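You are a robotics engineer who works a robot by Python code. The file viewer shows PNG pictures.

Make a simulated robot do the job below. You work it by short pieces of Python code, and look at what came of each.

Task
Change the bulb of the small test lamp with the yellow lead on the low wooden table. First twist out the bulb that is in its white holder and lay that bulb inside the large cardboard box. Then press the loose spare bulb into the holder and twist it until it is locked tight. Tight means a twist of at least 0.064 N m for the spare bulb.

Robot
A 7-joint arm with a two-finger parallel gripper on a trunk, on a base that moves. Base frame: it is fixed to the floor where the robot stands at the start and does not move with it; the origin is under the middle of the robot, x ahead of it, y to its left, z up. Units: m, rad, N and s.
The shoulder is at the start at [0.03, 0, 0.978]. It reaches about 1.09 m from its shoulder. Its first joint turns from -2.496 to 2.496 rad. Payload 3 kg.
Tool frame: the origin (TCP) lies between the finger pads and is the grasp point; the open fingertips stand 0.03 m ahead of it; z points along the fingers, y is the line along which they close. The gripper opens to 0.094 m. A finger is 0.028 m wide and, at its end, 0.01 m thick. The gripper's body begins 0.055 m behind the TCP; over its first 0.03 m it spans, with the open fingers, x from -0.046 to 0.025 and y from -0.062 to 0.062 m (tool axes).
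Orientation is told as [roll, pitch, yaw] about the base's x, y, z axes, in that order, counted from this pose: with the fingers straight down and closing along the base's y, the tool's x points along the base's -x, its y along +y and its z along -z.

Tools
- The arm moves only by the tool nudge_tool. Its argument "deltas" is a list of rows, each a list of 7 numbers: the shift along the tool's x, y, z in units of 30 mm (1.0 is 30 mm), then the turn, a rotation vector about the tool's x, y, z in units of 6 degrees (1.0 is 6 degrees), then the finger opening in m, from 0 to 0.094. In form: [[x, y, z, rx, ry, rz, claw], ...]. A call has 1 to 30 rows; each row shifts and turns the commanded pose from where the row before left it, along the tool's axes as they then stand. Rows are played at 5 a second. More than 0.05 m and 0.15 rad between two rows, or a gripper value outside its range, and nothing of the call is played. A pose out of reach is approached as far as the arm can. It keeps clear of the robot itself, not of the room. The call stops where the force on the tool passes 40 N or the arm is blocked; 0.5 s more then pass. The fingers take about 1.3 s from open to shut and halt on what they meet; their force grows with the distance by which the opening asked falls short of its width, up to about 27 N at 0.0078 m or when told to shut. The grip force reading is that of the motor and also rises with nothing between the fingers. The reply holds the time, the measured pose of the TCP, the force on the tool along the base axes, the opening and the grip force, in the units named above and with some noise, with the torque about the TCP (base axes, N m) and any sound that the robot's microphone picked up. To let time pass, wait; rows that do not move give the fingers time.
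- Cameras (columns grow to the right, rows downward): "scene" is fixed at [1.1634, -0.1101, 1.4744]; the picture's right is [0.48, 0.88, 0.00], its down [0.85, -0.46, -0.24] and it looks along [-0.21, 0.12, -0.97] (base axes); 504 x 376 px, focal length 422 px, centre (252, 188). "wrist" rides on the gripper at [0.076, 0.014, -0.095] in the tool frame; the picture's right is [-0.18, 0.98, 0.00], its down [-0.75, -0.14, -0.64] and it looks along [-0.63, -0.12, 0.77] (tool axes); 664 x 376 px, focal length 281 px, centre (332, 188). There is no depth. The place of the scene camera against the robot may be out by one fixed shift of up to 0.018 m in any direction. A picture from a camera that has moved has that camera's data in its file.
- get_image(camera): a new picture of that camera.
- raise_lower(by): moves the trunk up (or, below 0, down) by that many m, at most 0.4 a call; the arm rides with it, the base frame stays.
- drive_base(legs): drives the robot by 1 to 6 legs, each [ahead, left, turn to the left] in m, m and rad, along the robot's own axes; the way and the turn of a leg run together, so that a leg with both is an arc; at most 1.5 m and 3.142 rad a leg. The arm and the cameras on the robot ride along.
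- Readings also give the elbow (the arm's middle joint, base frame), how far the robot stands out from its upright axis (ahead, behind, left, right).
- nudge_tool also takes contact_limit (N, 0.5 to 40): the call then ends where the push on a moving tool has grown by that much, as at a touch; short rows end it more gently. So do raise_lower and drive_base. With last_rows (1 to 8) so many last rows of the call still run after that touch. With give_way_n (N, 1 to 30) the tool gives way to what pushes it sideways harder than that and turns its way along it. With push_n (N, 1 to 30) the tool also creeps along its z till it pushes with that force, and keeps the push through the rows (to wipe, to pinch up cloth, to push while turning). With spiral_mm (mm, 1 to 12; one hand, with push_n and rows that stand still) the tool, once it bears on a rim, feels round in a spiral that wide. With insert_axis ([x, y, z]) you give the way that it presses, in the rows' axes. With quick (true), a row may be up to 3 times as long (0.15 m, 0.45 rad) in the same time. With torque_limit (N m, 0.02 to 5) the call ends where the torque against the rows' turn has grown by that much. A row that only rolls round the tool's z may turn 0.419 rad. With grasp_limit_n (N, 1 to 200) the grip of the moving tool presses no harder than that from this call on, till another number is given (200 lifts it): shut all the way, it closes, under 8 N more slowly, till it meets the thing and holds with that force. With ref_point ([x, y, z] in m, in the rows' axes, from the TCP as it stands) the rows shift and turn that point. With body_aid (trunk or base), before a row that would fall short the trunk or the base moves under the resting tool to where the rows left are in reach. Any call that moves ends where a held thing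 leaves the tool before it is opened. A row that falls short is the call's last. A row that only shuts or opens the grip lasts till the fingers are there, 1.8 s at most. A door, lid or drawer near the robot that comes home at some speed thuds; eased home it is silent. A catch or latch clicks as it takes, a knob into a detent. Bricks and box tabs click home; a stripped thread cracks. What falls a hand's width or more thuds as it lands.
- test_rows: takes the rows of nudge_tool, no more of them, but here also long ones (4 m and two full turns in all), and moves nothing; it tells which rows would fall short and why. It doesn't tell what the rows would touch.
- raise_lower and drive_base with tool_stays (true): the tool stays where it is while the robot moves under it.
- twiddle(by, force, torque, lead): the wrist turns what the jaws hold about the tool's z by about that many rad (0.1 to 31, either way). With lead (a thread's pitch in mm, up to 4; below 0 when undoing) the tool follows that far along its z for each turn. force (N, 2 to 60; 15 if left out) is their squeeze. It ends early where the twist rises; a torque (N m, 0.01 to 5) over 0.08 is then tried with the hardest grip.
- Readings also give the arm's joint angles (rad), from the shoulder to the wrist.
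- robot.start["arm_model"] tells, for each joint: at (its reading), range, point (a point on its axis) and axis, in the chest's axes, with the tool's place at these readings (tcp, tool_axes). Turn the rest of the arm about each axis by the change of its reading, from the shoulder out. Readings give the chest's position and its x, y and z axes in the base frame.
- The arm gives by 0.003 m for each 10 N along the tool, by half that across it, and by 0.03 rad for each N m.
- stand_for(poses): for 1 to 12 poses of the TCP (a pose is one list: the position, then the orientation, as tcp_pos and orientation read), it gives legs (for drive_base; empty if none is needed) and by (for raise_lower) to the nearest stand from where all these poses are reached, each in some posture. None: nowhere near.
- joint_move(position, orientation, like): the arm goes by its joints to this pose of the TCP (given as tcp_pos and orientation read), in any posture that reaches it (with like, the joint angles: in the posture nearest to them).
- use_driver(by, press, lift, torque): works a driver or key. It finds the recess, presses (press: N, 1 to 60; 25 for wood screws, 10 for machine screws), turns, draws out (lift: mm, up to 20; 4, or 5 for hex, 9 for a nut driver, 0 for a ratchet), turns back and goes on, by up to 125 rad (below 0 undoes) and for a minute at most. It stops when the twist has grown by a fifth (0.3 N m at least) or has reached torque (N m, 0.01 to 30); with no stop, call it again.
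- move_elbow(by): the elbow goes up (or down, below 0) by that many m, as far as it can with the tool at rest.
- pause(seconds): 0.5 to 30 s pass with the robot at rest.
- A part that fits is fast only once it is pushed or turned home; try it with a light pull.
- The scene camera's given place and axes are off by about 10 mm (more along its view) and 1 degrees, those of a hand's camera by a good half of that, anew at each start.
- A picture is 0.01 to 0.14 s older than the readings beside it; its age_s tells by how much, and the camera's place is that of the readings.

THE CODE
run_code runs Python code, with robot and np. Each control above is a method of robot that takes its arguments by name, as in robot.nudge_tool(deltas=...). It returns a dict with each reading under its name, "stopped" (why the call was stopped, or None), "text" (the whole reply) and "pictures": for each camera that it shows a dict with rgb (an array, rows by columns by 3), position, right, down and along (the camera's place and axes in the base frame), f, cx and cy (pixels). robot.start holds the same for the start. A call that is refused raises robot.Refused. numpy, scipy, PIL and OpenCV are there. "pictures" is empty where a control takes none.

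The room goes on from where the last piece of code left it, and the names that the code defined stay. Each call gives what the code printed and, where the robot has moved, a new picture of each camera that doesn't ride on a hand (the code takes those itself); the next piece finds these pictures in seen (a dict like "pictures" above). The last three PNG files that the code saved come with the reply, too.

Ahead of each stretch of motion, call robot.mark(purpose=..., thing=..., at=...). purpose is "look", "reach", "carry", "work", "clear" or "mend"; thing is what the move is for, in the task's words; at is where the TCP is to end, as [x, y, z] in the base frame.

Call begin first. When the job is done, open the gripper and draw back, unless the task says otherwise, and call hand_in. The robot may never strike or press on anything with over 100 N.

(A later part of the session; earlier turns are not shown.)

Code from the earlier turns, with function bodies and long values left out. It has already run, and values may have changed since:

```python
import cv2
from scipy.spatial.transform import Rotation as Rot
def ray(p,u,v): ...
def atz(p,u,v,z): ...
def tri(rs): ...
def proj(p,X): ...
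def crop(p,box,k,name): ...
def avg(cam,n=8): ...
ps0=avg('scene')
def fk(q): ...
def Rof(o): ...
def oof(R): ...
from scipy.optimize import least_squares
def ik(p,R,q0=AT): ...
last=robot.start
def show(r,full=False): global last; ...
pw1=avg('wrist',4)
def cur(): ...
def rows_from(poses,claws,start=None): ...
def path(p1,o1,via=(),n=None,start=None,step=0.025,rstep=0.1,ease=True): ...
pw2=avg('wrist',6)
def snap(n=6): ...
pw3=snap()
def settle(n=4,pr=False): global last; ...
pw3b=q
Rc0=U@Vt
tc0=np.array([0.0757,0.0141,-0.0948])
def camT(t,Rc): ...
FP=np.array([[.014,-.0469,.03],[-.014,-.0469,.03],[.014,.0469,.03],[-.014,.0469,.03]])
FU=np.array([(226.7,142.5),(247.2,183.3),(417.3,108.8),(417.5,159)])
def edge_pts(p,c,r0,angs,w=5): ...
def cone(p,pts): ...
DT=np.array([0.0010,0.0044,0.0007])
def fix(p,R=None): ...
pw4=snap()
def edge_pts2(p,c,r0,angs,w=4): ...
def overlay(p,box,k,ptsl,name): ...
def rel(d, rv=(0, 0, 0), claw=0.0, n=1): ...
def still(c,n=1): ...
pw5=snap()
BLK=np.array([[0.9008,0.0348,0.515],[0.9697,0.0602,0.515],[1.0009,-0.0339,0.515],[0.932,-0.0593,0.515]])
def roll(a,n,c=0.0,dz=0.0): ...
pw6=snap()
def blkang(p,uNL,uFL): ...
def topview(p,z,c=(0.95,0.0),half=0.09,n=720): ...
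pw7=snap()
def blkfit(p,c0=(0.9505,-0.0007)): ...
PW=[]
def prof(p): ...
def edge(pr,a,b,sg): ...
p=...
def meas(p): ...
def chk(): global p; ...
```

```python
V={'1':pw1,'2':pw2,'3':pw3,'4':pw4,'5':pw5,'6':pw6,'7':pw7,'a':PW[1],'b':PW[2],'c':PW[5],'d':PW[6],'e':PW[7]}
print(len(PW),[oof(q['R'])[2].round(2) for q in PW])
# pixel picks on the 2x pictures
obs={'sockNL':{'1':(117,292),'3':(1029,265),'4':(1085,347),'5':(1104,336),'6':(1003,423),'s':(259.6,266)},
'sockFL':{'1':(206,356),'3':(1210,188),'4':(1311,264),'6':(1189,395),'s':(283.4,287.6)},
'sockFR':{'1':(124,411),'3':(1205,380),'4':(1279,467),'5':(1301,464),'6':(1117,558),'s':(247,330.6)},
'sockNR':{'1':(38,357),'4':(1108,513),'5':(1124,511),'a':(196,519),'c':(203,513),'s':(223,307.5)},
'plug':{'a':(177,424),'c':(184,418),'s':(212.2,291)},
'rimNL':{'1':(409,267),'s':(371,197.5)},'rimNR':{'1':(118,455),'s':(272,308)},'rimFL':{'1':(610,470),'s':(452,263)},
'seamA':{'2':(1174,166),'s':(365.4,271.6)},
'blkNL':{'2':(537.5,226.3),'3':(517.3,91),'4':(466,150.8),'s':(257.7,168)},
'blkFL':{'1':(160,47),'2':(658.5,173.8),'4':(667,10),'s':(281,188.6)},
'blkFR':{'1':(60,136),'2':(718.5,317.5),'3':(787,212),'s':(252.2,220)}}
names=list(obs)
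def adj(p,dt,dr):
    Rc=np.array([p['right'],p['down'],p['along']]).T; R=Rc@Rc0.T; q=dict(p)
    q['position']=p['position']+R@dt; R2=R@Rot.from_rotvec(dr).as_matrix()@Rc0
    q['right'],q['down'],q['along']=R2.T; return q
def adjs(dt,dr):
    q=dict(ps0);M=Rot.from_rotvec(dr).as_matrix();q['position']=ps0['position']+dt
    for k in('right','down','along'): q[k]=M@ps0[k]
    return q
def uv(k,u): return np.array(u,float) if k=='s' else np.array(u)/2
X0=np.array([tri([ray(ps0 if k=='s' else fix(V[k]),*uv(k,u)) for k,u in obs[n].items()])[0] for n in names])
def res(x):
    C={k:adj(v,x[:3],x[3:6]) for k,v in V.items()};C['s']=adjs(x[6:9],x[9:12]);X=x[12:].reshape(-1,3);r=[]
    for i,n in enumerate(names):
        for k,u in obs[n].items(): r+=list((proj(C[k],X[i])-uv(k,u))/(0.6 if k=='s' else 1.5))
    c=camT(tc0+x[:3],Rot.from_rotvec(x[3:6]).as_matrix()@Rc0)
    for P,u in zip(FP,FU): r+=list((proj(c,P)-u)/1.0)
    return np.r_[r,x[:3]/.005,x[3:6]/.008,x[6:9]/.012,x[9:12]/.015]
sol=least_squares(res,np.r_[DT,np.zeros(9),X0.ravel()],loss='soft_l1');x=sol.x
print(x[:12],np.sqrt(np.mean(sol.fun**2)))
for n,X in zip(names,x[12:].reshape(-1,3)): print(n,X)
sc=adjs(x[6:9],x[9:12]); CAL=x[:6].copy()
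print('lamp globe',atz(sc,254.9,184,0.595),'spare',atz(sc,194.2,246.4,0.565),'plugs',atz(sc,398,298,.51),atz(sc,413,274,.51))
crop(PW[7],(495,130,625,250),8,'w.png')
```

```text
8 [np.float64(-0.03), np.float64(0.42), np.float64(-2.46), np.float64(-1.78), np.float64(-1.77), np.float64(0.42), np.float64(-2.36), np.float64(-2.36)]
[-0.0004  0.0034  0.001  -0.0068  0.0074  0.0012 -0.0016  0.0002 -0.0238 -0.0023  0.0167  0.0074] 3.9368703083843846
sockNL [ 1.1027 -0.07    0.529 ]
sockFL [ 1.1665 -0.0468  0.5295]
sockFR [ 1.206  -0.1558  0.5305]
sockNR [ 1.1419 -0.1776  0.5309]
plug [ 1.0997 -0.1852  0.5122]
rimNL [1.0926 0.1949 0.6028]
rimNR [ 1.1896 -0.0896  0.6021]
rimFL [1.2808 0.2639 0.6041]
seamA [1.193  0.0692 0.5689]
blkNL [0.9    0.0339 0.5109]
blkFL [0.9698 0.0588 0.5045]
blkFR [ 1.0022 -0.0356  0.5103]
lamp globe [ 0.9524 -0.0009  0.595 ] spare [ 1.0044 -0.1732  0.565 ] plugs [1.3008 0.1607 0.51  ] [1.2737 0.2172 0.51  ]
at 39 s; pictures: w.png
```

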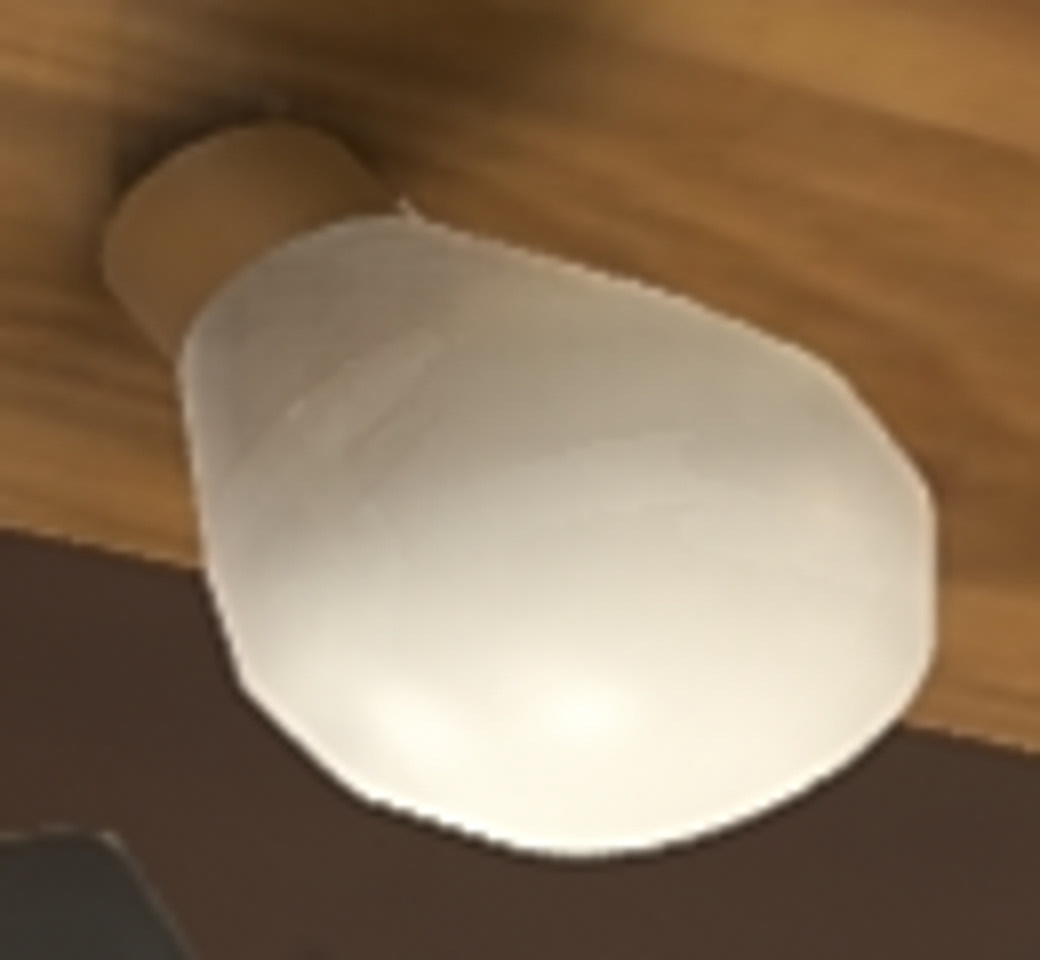

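```python
obs['seamA']['s']=(337.4,305.6)
X0=np.array([tri([ray(ps0 if k=='s' else fix(V[k]),*uv(k,u)) for k,u in obs[n].items()])[0] for n in names])
def und(u,k1,fs=0):
    d=(np.array(u)-[332,188])/281.3; return d*(1+fs+k1*(d*d).sum(-1,keepdims=True))*281.3+[332,188]
def res(x,pr=False):
    C={k:adj(v,x[:3],x[3:6]) for k,v in V.items()};C['s']=adjs(x[6:9],x[9:12]);X=x[14:].reshape(-1,3);r=[]
    for i,n in enumerate(names):
        for k,u in obs[n].items():
            e=proj(C[k],X[i])-(uv(k,u) if k=='s' else und(uv(k,u),x[12],x[13])); r+=list(e/(0.6 if k=='s' else 1.5))
            if pr and np.abs(e).max()>1.5: print(n,k,e)
    c=camT(tc0+x[:3],Rot.from_rotvec(x[3:6]).as_matrix()@Rc0)
    for P,u in zip(FP,FU): r+=list((proj(c,P)-und(u,x[12],x[13]))/1.0)
    return np.r_[r,x[:3]/.005,x[3:6]/.008,x[6:9]/.012,x[9:12]/.015,x[12]/.05,x[13]/.01]
sol=least_squares(res,np.r_[DT,np.zeros(11),X0.ravel()],loss='soft_l1');x=sol.x
print(x[:14],np.sqrt(np.mean(sol.fun**2)));res(x,True)
for n,X in zip(names,x[14:].reshape(-1,3)): print(n,X)
sc=adjs(x[6:9],x[9:12]); CAL=x[:6].copy()
print('lamp globe',atz(sc,254.9,184,0.595),'spare',atz(sc,194.2,246.4,0.565),'plugs',atz(sc,398,298,.51),atz(sc,413,274,.51))
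```

```text
[-0.0004  0.0032  0.0019 -0.0075  0.0034  0.0005 -0.0034  0.0028 -0.019  -0.005   0.014   0.0087  0.0018  0.0045] 0.49421122289990893
rimNR 1 [-1.7567 -2.3863]
blkFL 1 [-1.7196 -0.4938]
blkFL 2 [-0.6502 -2.1336]
sockNL [ 1.103  -0.07    0.5296]
sockFL [ 1.1669 -0.0467  0.5301]
sockFR [ 1.2069 -0.156   0.5316]
sockNR [ 1.1426 -0.1779  0.5317]
plug [ 1.1004 -0.1856  0.5122]
rimNL [1.0926 0.1958 0.6046]
rimNR [ 1.1903 -0.0892  0.6041]
rimFL [1.2811 0.265  0.6064]
seamA [1.2554 0.0404 0.5006]
blkNL [0.9004 0.0339 0.512 ]
blkFL [0.97   0.0588 0.5054]
blkFR [ 1.0024 -0.0355  0.5112]
lamp globe [ 0.9519 -0.0004  0.595 ] spare [ 1.0044 -0.1735  0.565 ] plugs [1.302  0.1622 0.51  ] [1.2746 0.2189 0.51  ]
at 39 s; pictures: none, as the robot has not moved
```

```python
def fix(p):
    q=adj(p,CAL[:3],CAL[3:6]); q['f']=281.3/1.005; return q
cT=camT(tc0+CAL[:3],Rot.from_rotvec(CAL[3:6]).as_matrix()@Rc0);cT['f']=281.3/1.005
print('rail ends',atz(cT,120,283,-0.055),atz(cT,508,234,-0.055))
ub=np.array([-0.324,0.946,0]);nb=np.array([0.946,0.324,0]);W0=np.array([1.1414,0.0533,0])
zt=np.array([0,0,-1.])-np.tan(0.42)*ub+np.tan(0.2)*nb;zt/=np.linalg.norm(zt)
ax=np.cross([0,0,-1],zt);RB=Rot.from_rotvec(ax/np.linalg.norm(ax)*np.arcsin(np.linalg.norm(ax))).as_matrix()@Rof([0,0,1.92])
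PA=W0+0.084*nb+0.0*ub; PE=W0+0.082*nb+0.042*ub
print(oof(RB),PA,PE)
qn=np.array(last['joint angles'])
for P,z,cz in((PA,.71,1.061),(PA,.572,.995),(PE,.543,.995)):
    q_,e_=ik(P+[0,0,z]-np.array([0.594,0,cz]),RB,np.array([0,.5,0,.2,0,0,-1.8]));print(q_,e_)
    B=np.array([[a,b,c] for a in(-.046,.025) for b in(-.05,.05) for c in(-.055,-.085)])@RB.T+P+[0,0,z]
    print(np.c_[(B-W0)@nb,B[:,2]].T)
p0,Rn=cur()
up=[(p0+[0,0,h],Rn) for h in(0.005,0.013,0.024,0.038)]
rest=path(PA+[0,0,0.712],RB,via=[p0+[0,0,0.13],[1.08,0.03,0.735]],start=up[-1],n=17,ease=False)
rows=rows_from(up+rest,0.0);A=np.array(rows)
print(np.linalg.norm(A[:,:3],axis=1).max()*.03,np.linalg.norm(A[:,3:6],axis=1).max()*.1047)
print(np.array([[(a+R[:,2]*.075-W0)@nb,(a+R[:,2]*.075)[2]] for a,R in rest]).T)
t=robot.test_rows(deltas=rows)['text'];print(t)
if 'every row' in t:
    robot.mark(purpose='carry',thing='old bulb to the large cardboard box',at=list(map(float,PE+[0,0,0.544])))
    show(robot.nudge_tool(deltas=rows),True)
    pb1=snap();crop(pb1,(0,0,664,376),2,'w.png')
```

```text
rail ends [ 0.0245 -0.0443 -0.055 ] [ 0.0254  0.045  -0.055 ]
[-0.1917  0.4163  1.8794] [1.2209 0.0805 0.    ] [1.2054 0.1196 0.    ]
[ 0.1205  0.4725 -0.3688  0.2294 -0.5131  0.2571 -0.9336] 1.3989407243692534e-07
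[[0.124  0.1186 0.0257 0.0203 0.1226 0.1172 0.0243 0.0189]
 [0.7495 0.7764 0.7321 0.759  0.7782 0.8051 0.7608 0.7877]]
[-0.7025  0.6458  0.2491  0.0138 -0.273   0.3275 -1.5403] 1.0441186495843743e-07
[[0.124  0.1186 0.0257 0.0203 0.1226 0.1172 0.0243 0.0189]
 [0.6115 0.6384 0.5941 0.621  0.6402 0.6671 0.6228 0.6497]]
[-0.5415  0.6458  0.0984  0.029  -0.4329  0.3202 -1.3304] 9.569267846166553e-08
[[0.122  0.1166 0.0237 0.0183 0.1206 0.1152 0.0223 0.0169]
 [0.5825 0.6094 0.5651 0.592  0.6112 0.6381 0.5938 0.6207]]
0.026474022582603736 0.12004520032218158
[[-0.1934 -0.1872 -0.1787 -0.168  -0.1552 -0.1406 -0.1244 -0.1066 -0.0874 -0.0671 -0.0456 -0.0233 -0.0001  0.0237  0.048   0.0727  0.0976]
 [ 0.5879  0.6013  0.613   0.6231  0.6316  0.6386  0.6443  0.6487  0.6518  0.6539  0.655   0.6551  0.6543  0.6529  0.6507  0.6479  0.6447]]
every row is in reach
t: 44.2
tcp_pos: [1.2184, 0.0813, 0.713]
orientation: [-0.194, 0.423, 1.885]
ft_force: [0.8, 0.2, -0.4]
ft_torque: [-0.01, 0.04, -0.01]
grip_width: 0.049
grip_force: 12.7
joint angles: [0.339, 0.456, -0.531, 0.265, -0.49, 0.213, -0.815]
elbow: [1.0293, 0.1118, 1.1145]
joints allow a turn about the tool's z of: [3.84, -2.269]
trunk travel left (down, up): [-0.069, 0.321]
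robot x, y, heading: [0.592, -0.0036, -0.004]
stands out: [0.671, 0.283, 0.237, 0.236]
chest position: [0.5948, 0.0008, 1.0611]
chest axes: [[1.0, -0.0062, -0.0029], [0.0062, 1.0, -0.0013], [0.0029, 0.0013, 1.0]]
at 44 s; pictures: scene, w.png
```

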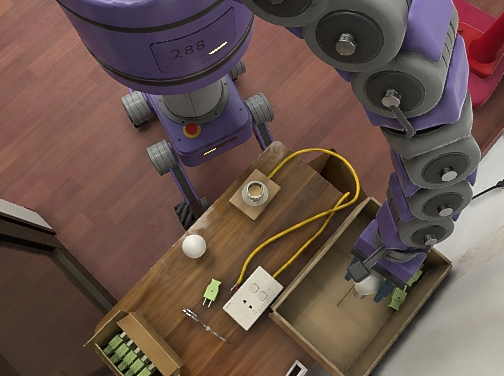

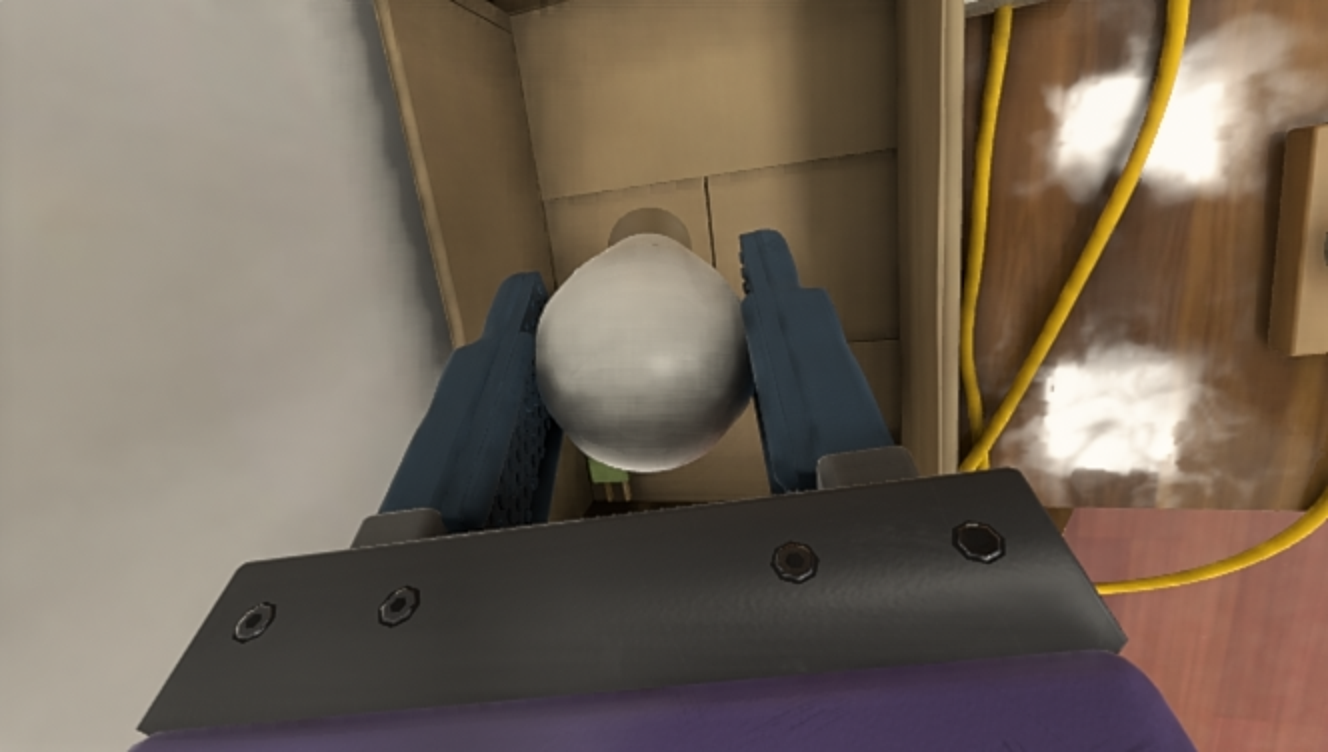

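```python
ps1=avg('scene'); P,R=cur()
def boxpts(x0,x1,y0,y1,z,n=12):
    t=np.linspace(0,1,n);return np.vstack([np.c_[x0+(x1-x0)*t,t*0+y0,t*0+z],np.c_[x0+(x1-x0)*t,t*0+y1,t*0+z],np.c_[t*0+x0,y0+(y1-y0)*t,t*0+z],np.c_[t*0+x1,y0+(y1-y0)*t,t*0+z]])
overlay(ps1,(320,170,470,320),7,[[proj(sc,P+R@X) for X in boxpts(-.046,.025,-.047,.047,z)] for z in(-.055,-.085)]+[[proj(sc,P+R@[0,0,z]) for z in(.006,-.135,-.195)],[proj(sc,P+R@tc0)]],'s.png')
f=fix(pb1)
for u in[(470,20),(471,200)]: print('rim',(atz(f,*u,0.605)-W0)@nb)
for u in[(448,75),(450,170)]: print('floor',(atz(f,*u,0.5)-W0)@nb)
print('seam',tri([ray(f,353,88.5),ray(fix(pw2),587,83)]))
crop(ps1,(220,160,290,230),12,'s2.png')
```

```text
rim 0.004847222033526973
rim 0.0016183477519617728
floor 0.003925144484111554
floor 0.0017067512291267936
seam (array([1.2557, 0.0378, 0.4987]), [0.002149370476392104, 0.00214937047639211])
at 44 s; pictures: s.png, s2.png
```

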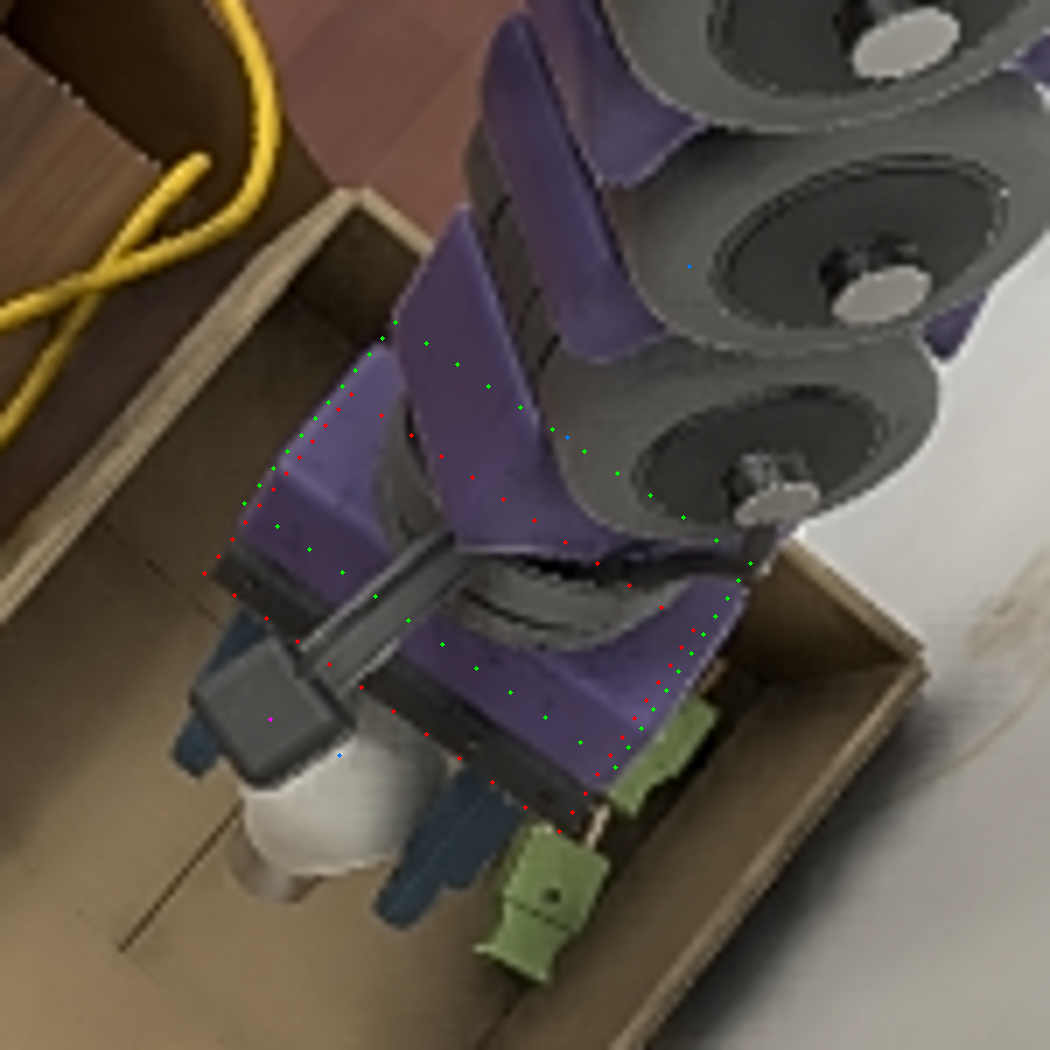

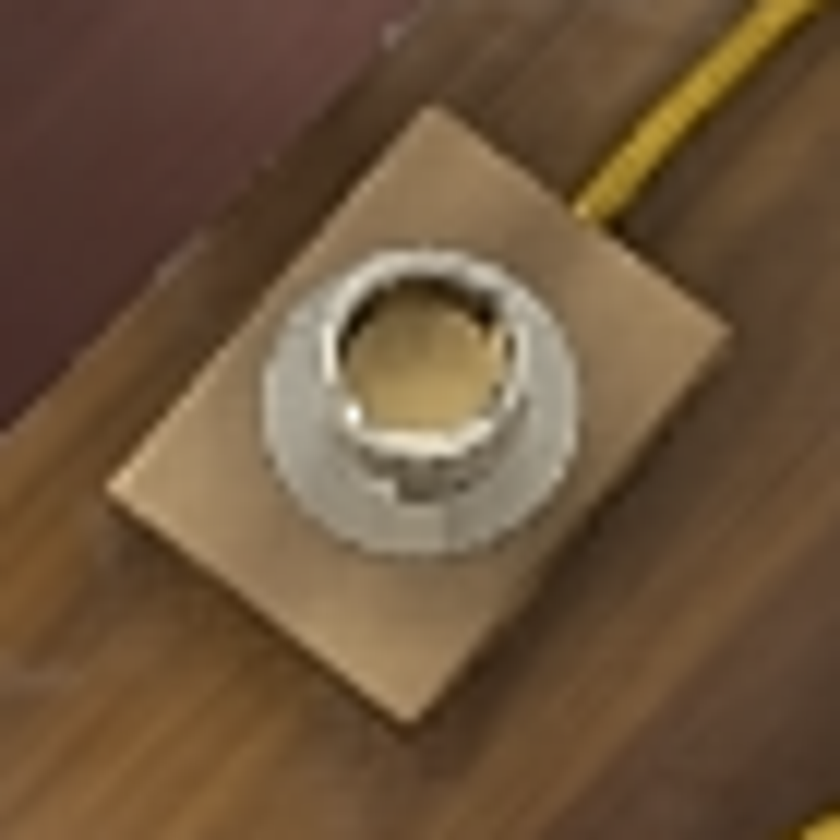

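```python
o,d=ray(cT,324.5,104);print('cap edge',o+d*(0.013-o[0])/d[0])
show(robot.raise_lower(by=-0.067))
rows=rows_from(path(PA+[0.002,0,0.590],RB,n=5),0.0)
rows2=rows_from(path(PA+[0.002,0,0.558],RB,n=8,start=(PA+[0.002,0,0.590],RB),ease=False),0.0)
rows3=rows_from(path(PE+[0.002,0,0.543],RB,n=5,start=(PA+[0.002,0,0.558],RB)),0.0)
t=robot.test_rows(deltas=rows+rows2+rows3)['text'];print(t)
if 'every row' in t:
    show(robot.nudge_tool(deltas=rows))
    show(robot.nudge_tool(deltas=rows2,contact_limit=2.5,grasp_limit_n=6),True)
pb2=snap();crop(pb2,(0,0,664,376),2,'w.png')
```

```text
cap edge [0.013  0.0024 0.0575]
{'t': 45.6, 'stopped': None, 'tcp_pos': [1.2188, 0.0812, 0.6472], 'orientation': [-0.194, 0.42, 1.88], 'ft_force': [0.5, 0.0, -0.5], 'ft_torque': [-0.03, 0.03, 0.01], 'grip_width': 0.049, 'grip_force': 13.4}
would fall short: row 14, 15, 16, 17, 18 (row 14: joint 2 at its end (1 is at the shoulder); short by 0.036 m and 0.0 rad; no clear posture reaches the last pose from here; it does with the base 0.2 m ahead and 0.0 to the left; with body_aid the robot looks for a place from which the rows are in reach)
at 46 s; pictures: scene, w.png
```

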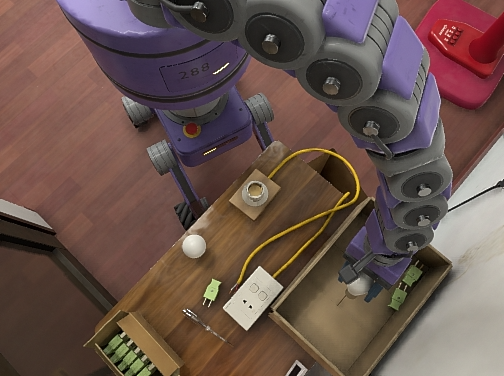

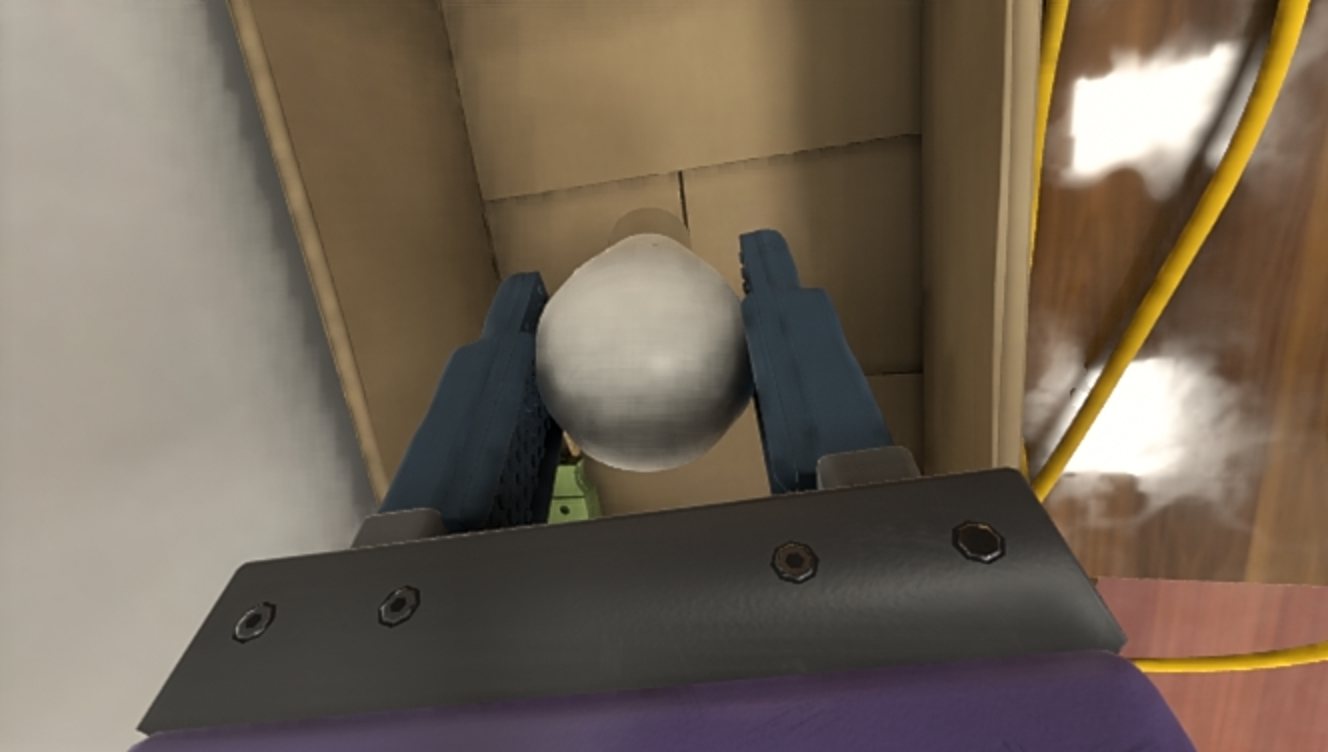

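```python
a1=path(PA+[0.0,0,0.582],RB,n=5)
a2=path(PA+[0.0,0,0.552],RB,n=8,start=a1[-1],ease=False)
a3=path(PE+[0.0,0,0.543],RB,n=5,start=a2[-1])
allr=rows_from(a1+a2+a3,0.0)
t=robot.test_rows(deltas=allr)['text'];print(t)
if 'every row' in t:
    show(robot.nudge_tool(deltas=allr[:5]))
    show(robot.nudge_tool(deltas=allr[5:13],contact_limit=2.5,grasp_limit_n=6),True)
pb2=snap();crop(pb2,(0,0,664,376),2,'w.png')
```

```text
every row is in reach
{'t': 47.0, 'stopped': None, 'tcp_pos': [1.221, 0.0804, 0.58], 'orientation': [-0.197, 0.414, 1.877], 'ft_force': [-0.6, -0.3, -0.2], 'ft_torque': [-0.03, 0.01, -0.02], 'grip_width': 0.049, 'grip_force': 13.4}
t: 48.7
tcp_pos: [1.2201, 0.0791, 0.5641]
orientation: [-0.195, 0.414, 1.878]
ft_force: [-0.3, 0.0, -1.2]
ft_torque: [-0.03, -0.01, 0.0]
grip_width: 0.0491
grip_force: 6.5
joint angles: [0.375, 0.56, -0.482, 0.216, -0.857, 0.25, -0.667]
elbow: [1.0448, 0.0847, 0.9694]
joints allow a turn about the tool's z of: [3.665, -2.443]
trunk travel left (down, up): [-0.002, 0.388]
robot x, y, heading: [0.592, -0.0036, -0.004]
stands out: [0.672, 0.283, 0.236, 0.236]
chest position: [0.5941, -0.0007, 0.9946]
chest axes: [[1.0, -0.0062, -0.0029], [0.0062, 1.0, -0.0011], [0.0029, 0.0011, 1.0]]
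stopped in row 6: the force on the tool changed by as much as was asked; the commanded pose now lies on the row's line, as far along as the tool got
at 49 s; pictures: scene, w.png
```

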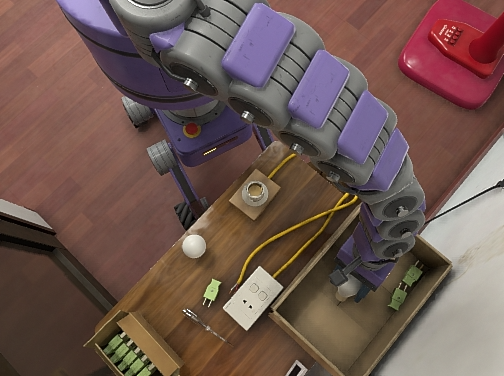

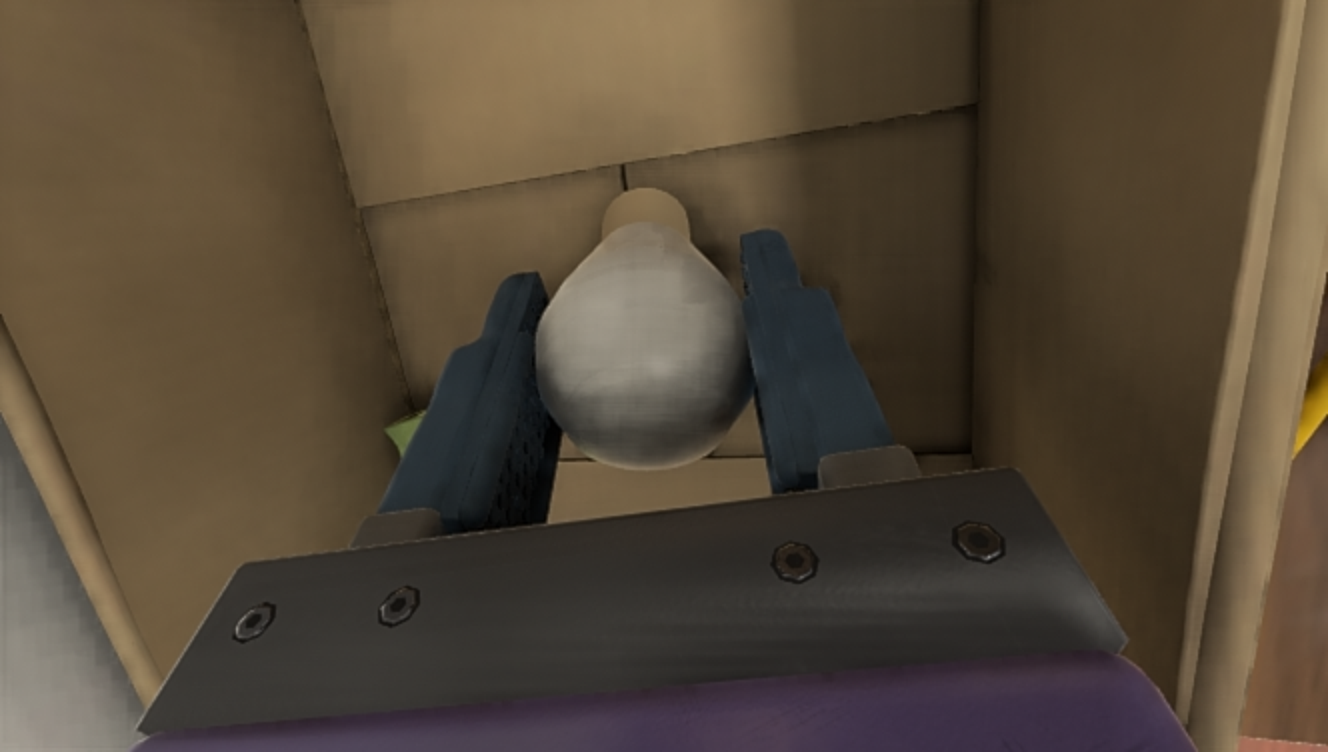

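```python
p0,Rn=cur(); pe=p0+0.028*ub+[0,0,0.5425-p0[2]]
robot.mark(purpose='carry',thing='old bulb, laid on its side in the large cardboard box',at=list(map(float,pe)))
rows=rows_from(path(pe,Rn,via=[p0+0.016*ub+[0,0,-0.008]],n=6,ease=False),0.0)
show(robot.nudge_tool(deltas=rows,contact_limit=7),True)
pb3=snap();crop(pb3,(0,0,664,376),2,'w.png')
```

```text
t: 51.2
tcp_pos: [1.2126, 0.1066, 0.5441]
orientation: [-0.189, 0.417, 1.878]
ft_force: [-2.4, 1.5, 5.3]
ft_torque: [-0.1, 0.29, -0.05]
grip_width: 0.0493
grip_force: 6.7
joint angles: [0.278, 0.579, -0.44, 0.209, -0.901, 0.257, -0.625]
elbow: [1.0429, 0.1075, 0.9507]
joints allow a turn about the tool's z of: [3.665, -2.443]
trunk travel left (down, up): [-0.002, 0.388]
robot x, y, heading: [0.592, -0.0036, -0.002]
stands out: [0.664, 0.283, 0.238, 0.236]
chest position: [0.5942, 0.0001, 0.9927]
chest axes: [[1.0, -0.0061, -0.0024], [0.0061, 1.0, -0.0013], [0.0024, 0.0013, 1.0]]
at 51 s; pictures: scene, w.png
```

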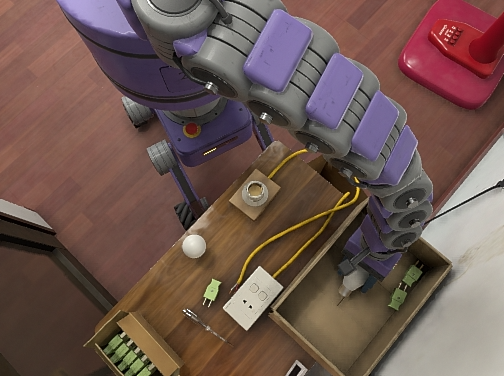

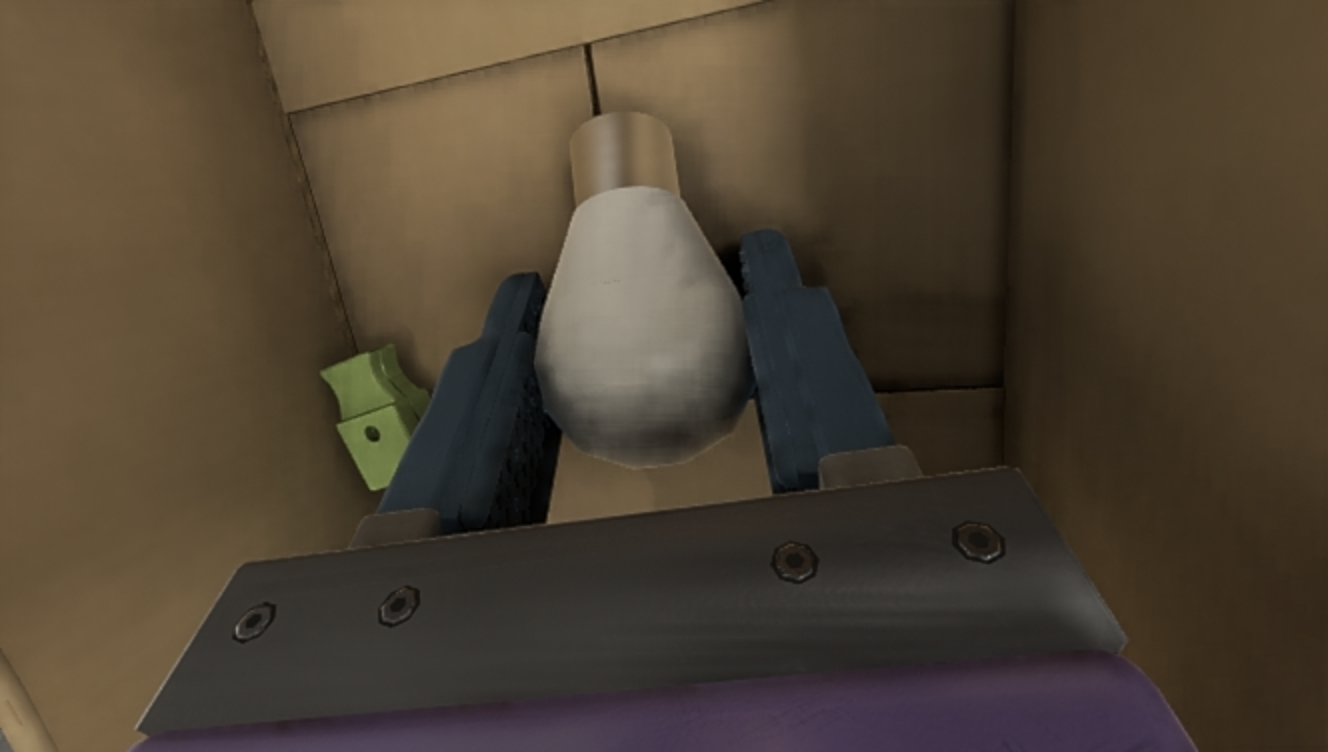

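```python
robot.mark(purpose='clear',thing='old bulb in the large cardboard box',at=[1.213,0.107,0.55])
rows=rel([0.0005,0,0.004],claw=[0.0,0.053,0.057,0.061],n=4)+still(0.061,2)
show(robot.nudge_tool(deltas=rows),True)
pb4=snap();crop(pb4,(0,0,664,376),2,'w.png')
# outline fit of the spare from earlier wrist pictures
def outline(p,box):
    im=p['rgb'].astype(np.float32); k=4
    sub=cv2.resize(im[box[1]:box[3],box[0]:box[2]],None,fx=k,fy=k,interpolation=cv2.INTER_CUBIC)
    m=((sub[:,:,2]/(sub[:,:,0]+1)>0.62)&(sub[:,:,2]>np.maximum(60,0.5*(cv2.dilate(sub[:,:,2],np.ones((13,13)))+45)))).astype(np.uint8)
    cs,_=cv2.findContours(m,cv2.RETR_EXTERNAL,cv2.CHAIN_APPROX_NONE);c=max(cs,key=cv2.contourArea)[:,0,:]
    return (c[::8]+.5)/k+box[:2]
OL=[(PW[2],outline(PW[2],(525,130,664,240))),(PW[6],outline(PW[6],(505,145,635,250))),(PW[7],outline(PW[7],(505,145,635,250))),(PW[5],outline(PW[5],(0,90,95,190))),(PW[1],outline(PW[1],(0,95,90,195)))]
o3=outline(pw3b,(375,200,435,250));OL.append((pw3b,o3[o3[:,1]<238]))
OL=[(p,o[o[:,0]>2]) for p,o in OL]
overlay(OL[0][0],(500,120,664,250),6,[OL[0][1]],'w2.png');overlay(OL[3][0],(0,80,120,200),6,[OL[3][1]],'w3.png')
```

```text
t: 52.9
tcp_pos: [1.2125, 0.1081, 0.547]
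orientation: [-0.191, 0.414, 1.877]
ft_force: [0.1, -0.3, 0.8]
mean force: [0.21, 0.18, 0.36]
ft_torque: [-0.02, -0.04, 0.0]
grip_width: 0.0609
grip_force: 0.0
joint angles: [0.234, 0.567, -0.417, 0.22, -0.894, 0.243, -0.609]
elbow: [1.0457, 0.1175, 0.9552]
joints allow a turn about the tool's z of: [3.665, -2.443]
trunk travel left (down, up): [-0.002, 0.388]
robot x, y, heading: [0.592, -0.0036, -0.004]
stands out: [0.671, 0.283, 0.237, 0.236]
chest position: [0.5953, 0.0007, 0.993]
chest axes: [[1.0, -0.0061, -0.0029], [0.0061, 1.0, -0.0014], [0.003, 0.0014, 1.0]]
at 53 s; pictures: scene, w.png, w2.png, w3.png
```

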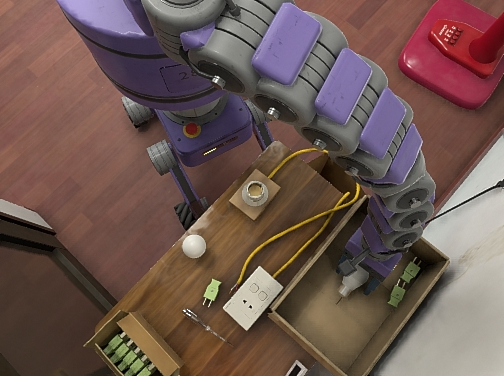

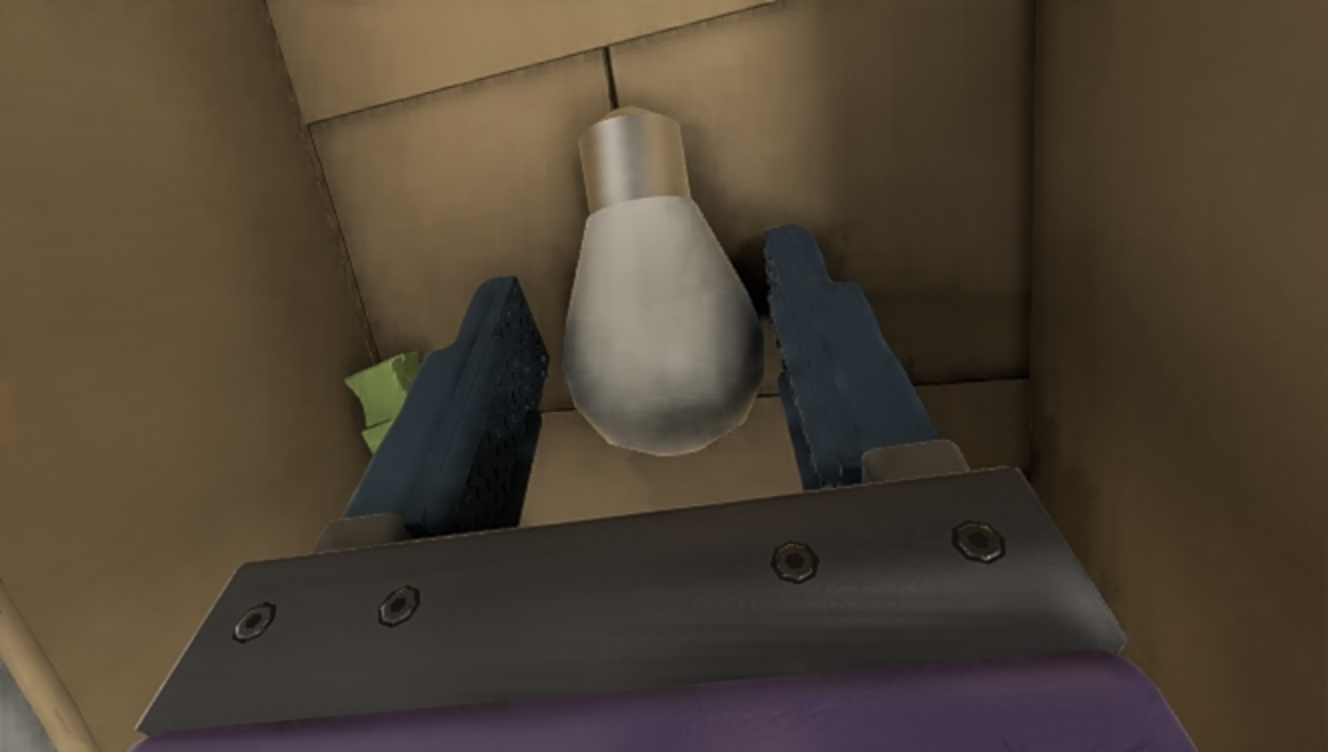

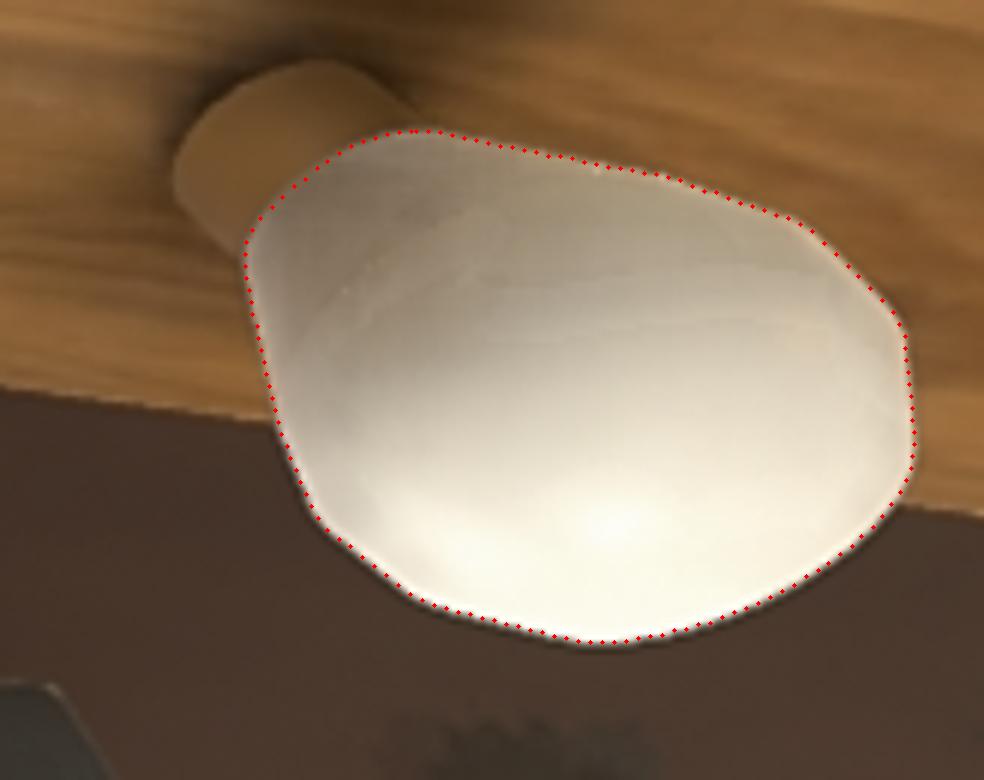

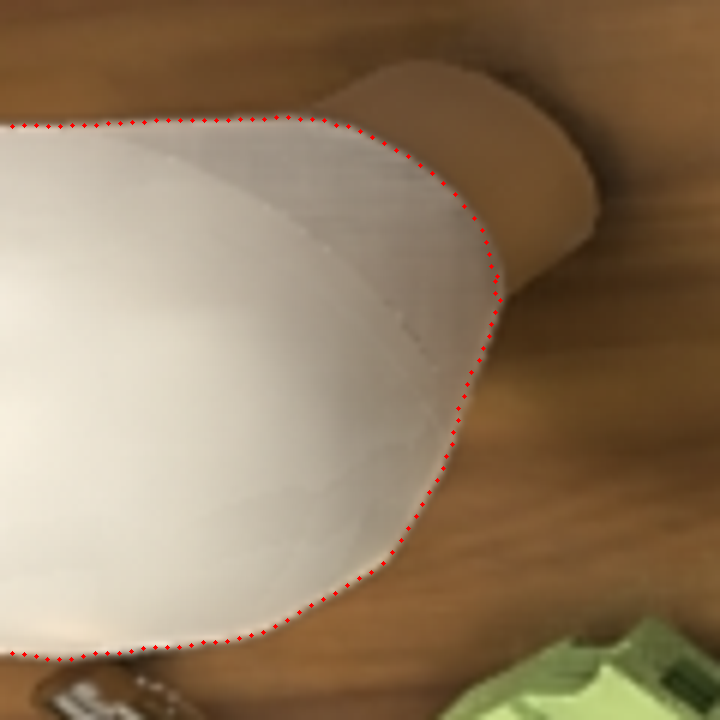

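```python
from scipy.spatial import ConvexHull
def projN(p,X):
    d=X-p['position'];z=d@p['along'];return np.c_[p['cx']+p['f']*(d@p['right'])/z,p['cy']+p['f']*(d@p['down'])/z]
TH=np.linspace(0,2*np.pi,60,endpoint=False)
def body(c,prof_,Rb=np.eye(3)): return np.vstack([np.c_[r*np.cos(TH),r*np.sin(TH),TH*0+z] for z,r in prof_])@Rb.T+c
def sdist(p,X,o):
    E=ConvexHull(projN(p,X)).equations; return (o@E[:,:2].T+E[:,2]).max(1)
def mk(v): return [(v[0],v[1]),(v[2],v[3]),(0,v[4]),(v[5],v[6]),(v[7],v[8]),(v[7]+0.004,0.001)]
v0=np.array([-0.04,0.014,-0.012,0.0225,0.0247,0.012,0.021,0.021,0.012])
def r2(x):
    X=body(x[:3],mk(x[3:12]));r=[]
    for i,(p,o) in enumerate(OL): r.append(sdist(fix(p),X+x[12+3*i:15+3*i],o)+0.3)
    return np.r_[np.concatenate(r),x[12:]/0.0007,(x[3:12]-v0)/0.005]
s2=least_squares(r2,np.r_[1.004,-0.173,0.565,v0,np.zeros(3*len(OL))],loss='soft_l1',x_scale=1e-3,diff_step=None)
print(s2.x[:3],s2.x[3:12],s2.x[12:].reshape(-1,3),np.std(s2.fun)); SP=s2.x[:3].copy();PROF=mk(s2.x[3:12])
ps2=avg('scene');print(atz(sc,369.5,195.5,.605)-atz(sc,371,197.5,.605))
crop(np.hstack([q['rgb'][185:376,260:460] for q in(ps0,ps2)]),(0,0,400,191),4,'s.png')
print('desk lamp base',tri([ray(fix(pw1),75,258),ray(fix(PW[1]),57,325)]),'shade', atz(fix(pw1),20,345,0.75))
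```

```text
[ 1.0018 -0.1732  0.5648] [-0.0435  0.0137 -0.0116  0.0253  0.024   0.0101  0.0175  0.0108  0.0169] [[-0.0003 -0.0007 -0.0001]
 [ 0.0006  0.0003 -0.0009]
 [ 0.0003 -0.0002  0.0003]
 [-0.     -0.0001  0.0003]
 [ 0.0001  0.0005  0.0002]
 [-0.0009  0.0001 -0.0001]] 0.3545471100349009
[-0.0051 -0.0005  0.    ]
desk lamp base (array([ 1.3729, -0.3042,  0.5026]), [0.0034023437350566856, 0.003402343735056555]) shade [ 1.2462 -0.0651  0.75  ]
at 53 s; pictures: s.png
```

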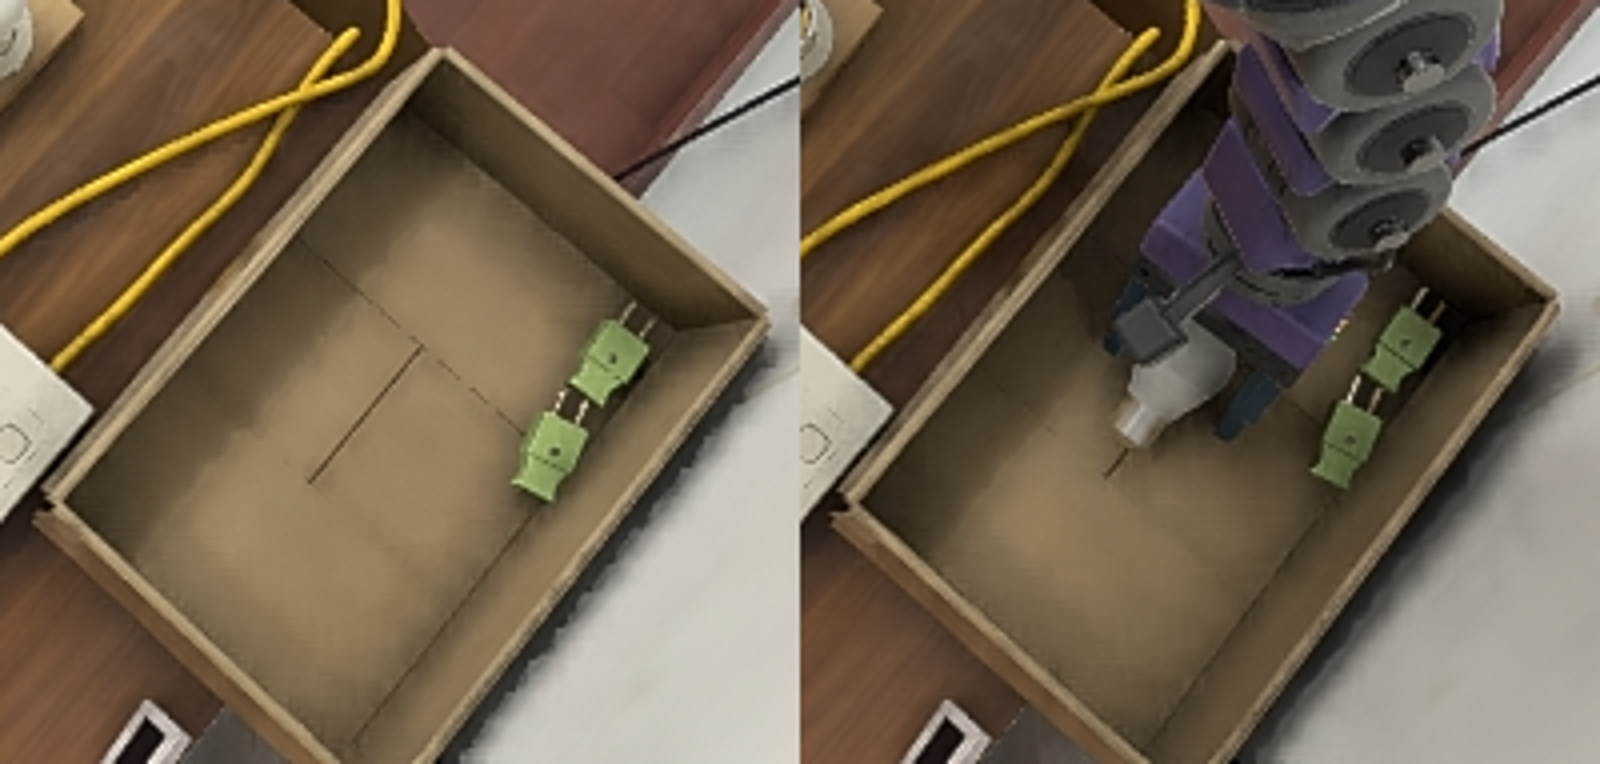

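```python
p0,Rn=cur()
out=[(p0-Rn[:,2]*a+[0,0,b],Rn) for a,b in((0.006,0.001),(0.018,0.005),(0.032,0.015),(0.044,0.032),(0.052,0.054))]
rest=path([1.002,-0.173,0.622],[0,0,2.85],via=[out[-1][0]+[-0.005,0.005,0.085],[1.03,-0.15,0.71],[1.002,-0.173,0.68]],start=out[-1],n=18,ease=False)
rows=rows_from(out+rest,np.r_[[0.061]*8,np.linspace(0.064,0.076,5),[0.076]*10]);A=np.array(rows)
print(np.linalg.norm(A[:,:3],axis=1)*.03)
print(np.array([[(a-W0)@nb,a[2]] for a,R in out+rest]).T)
t=robot.test_rows(deltas=rows)['text'];print(t)
if 'every row' in t:
    robot.mark(purpose='reach',thing='loose spare bulb',at=[1.002,-0.173,0.560])
    show(robot.nudge_tool(deltas=rows,grasp_limit_n=15),True)
    pc1=snap();overlay(pc1,(0,0,664,376),2,[projN(fix(pc1),body(SP,PROF))[::3]],'w.png')
```

```text
[0.0069 0.0157 0.0234 0.0283 0.0294 0.0178 0.02   0.0245 0.0285 0.0315 0.0331 0.0335 0.0328 0.0311 0.0286 0.0256 0.0223 0.019  0.0159 0.0135 0.0121 0.0118
 0.0124]
[[ 0.0839  0.0818  0.0792  0.0771  0.0756  0.0708  0.0588  0.0413  0.0198 -0.0043 -0.0299 -0.0559 -0.0814 -0.1055 -0.1276 -0.1473 -0.1642 -0.1781 -0.1889
  -0.1968 -0.2018 -0.2045 -0.2052]
 [ 0.5534  0.5682  0.5908  0.6186  0.6477  0.6647  0.6781  0.6882  0.6955  0.7002  0.7026  0.7031  0.7017  0.6988  0.6945  0.6889  0.6822  0.6745  0.6659
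   0.6563  0.6458  0.6344  0.622 ]]
every row is in reach
t: 58.6
tcp_pos: [1.004, -0.1757, 0.6217]
orientation: [0.001, 0.003, 2.854]
ft_force: [-0.6, 0.3, -0.1]
ft_torque: [-0.01, -0.03, 0.0]
grip_width: 0.0761
grip_force: 0.0
joint angles: [0.48, 0.386, -0.096, 0.496, -1.435, -0.026, -1.73]
elbow: [1.0068, -0.1614, 1.0842]
joints allow a turn about the tool's z of: [6.283, -1.92]
trunk travel left (down, up): [-0.002, 0.388]
robot x, y, heading: [0.592, -0.0036, -0.004]
stands out: [0.51, 0.285, 0.236, 0.236]
chest position: [0.5943, -0.0025, 0.9926]
chest axes: [[1.0, -0.0064, -0.0024], [0.0064, 1.0, 0.0009], [0.0024, -0.0009, 1.0]]
at 59 s; pictures: scene, w.png
```

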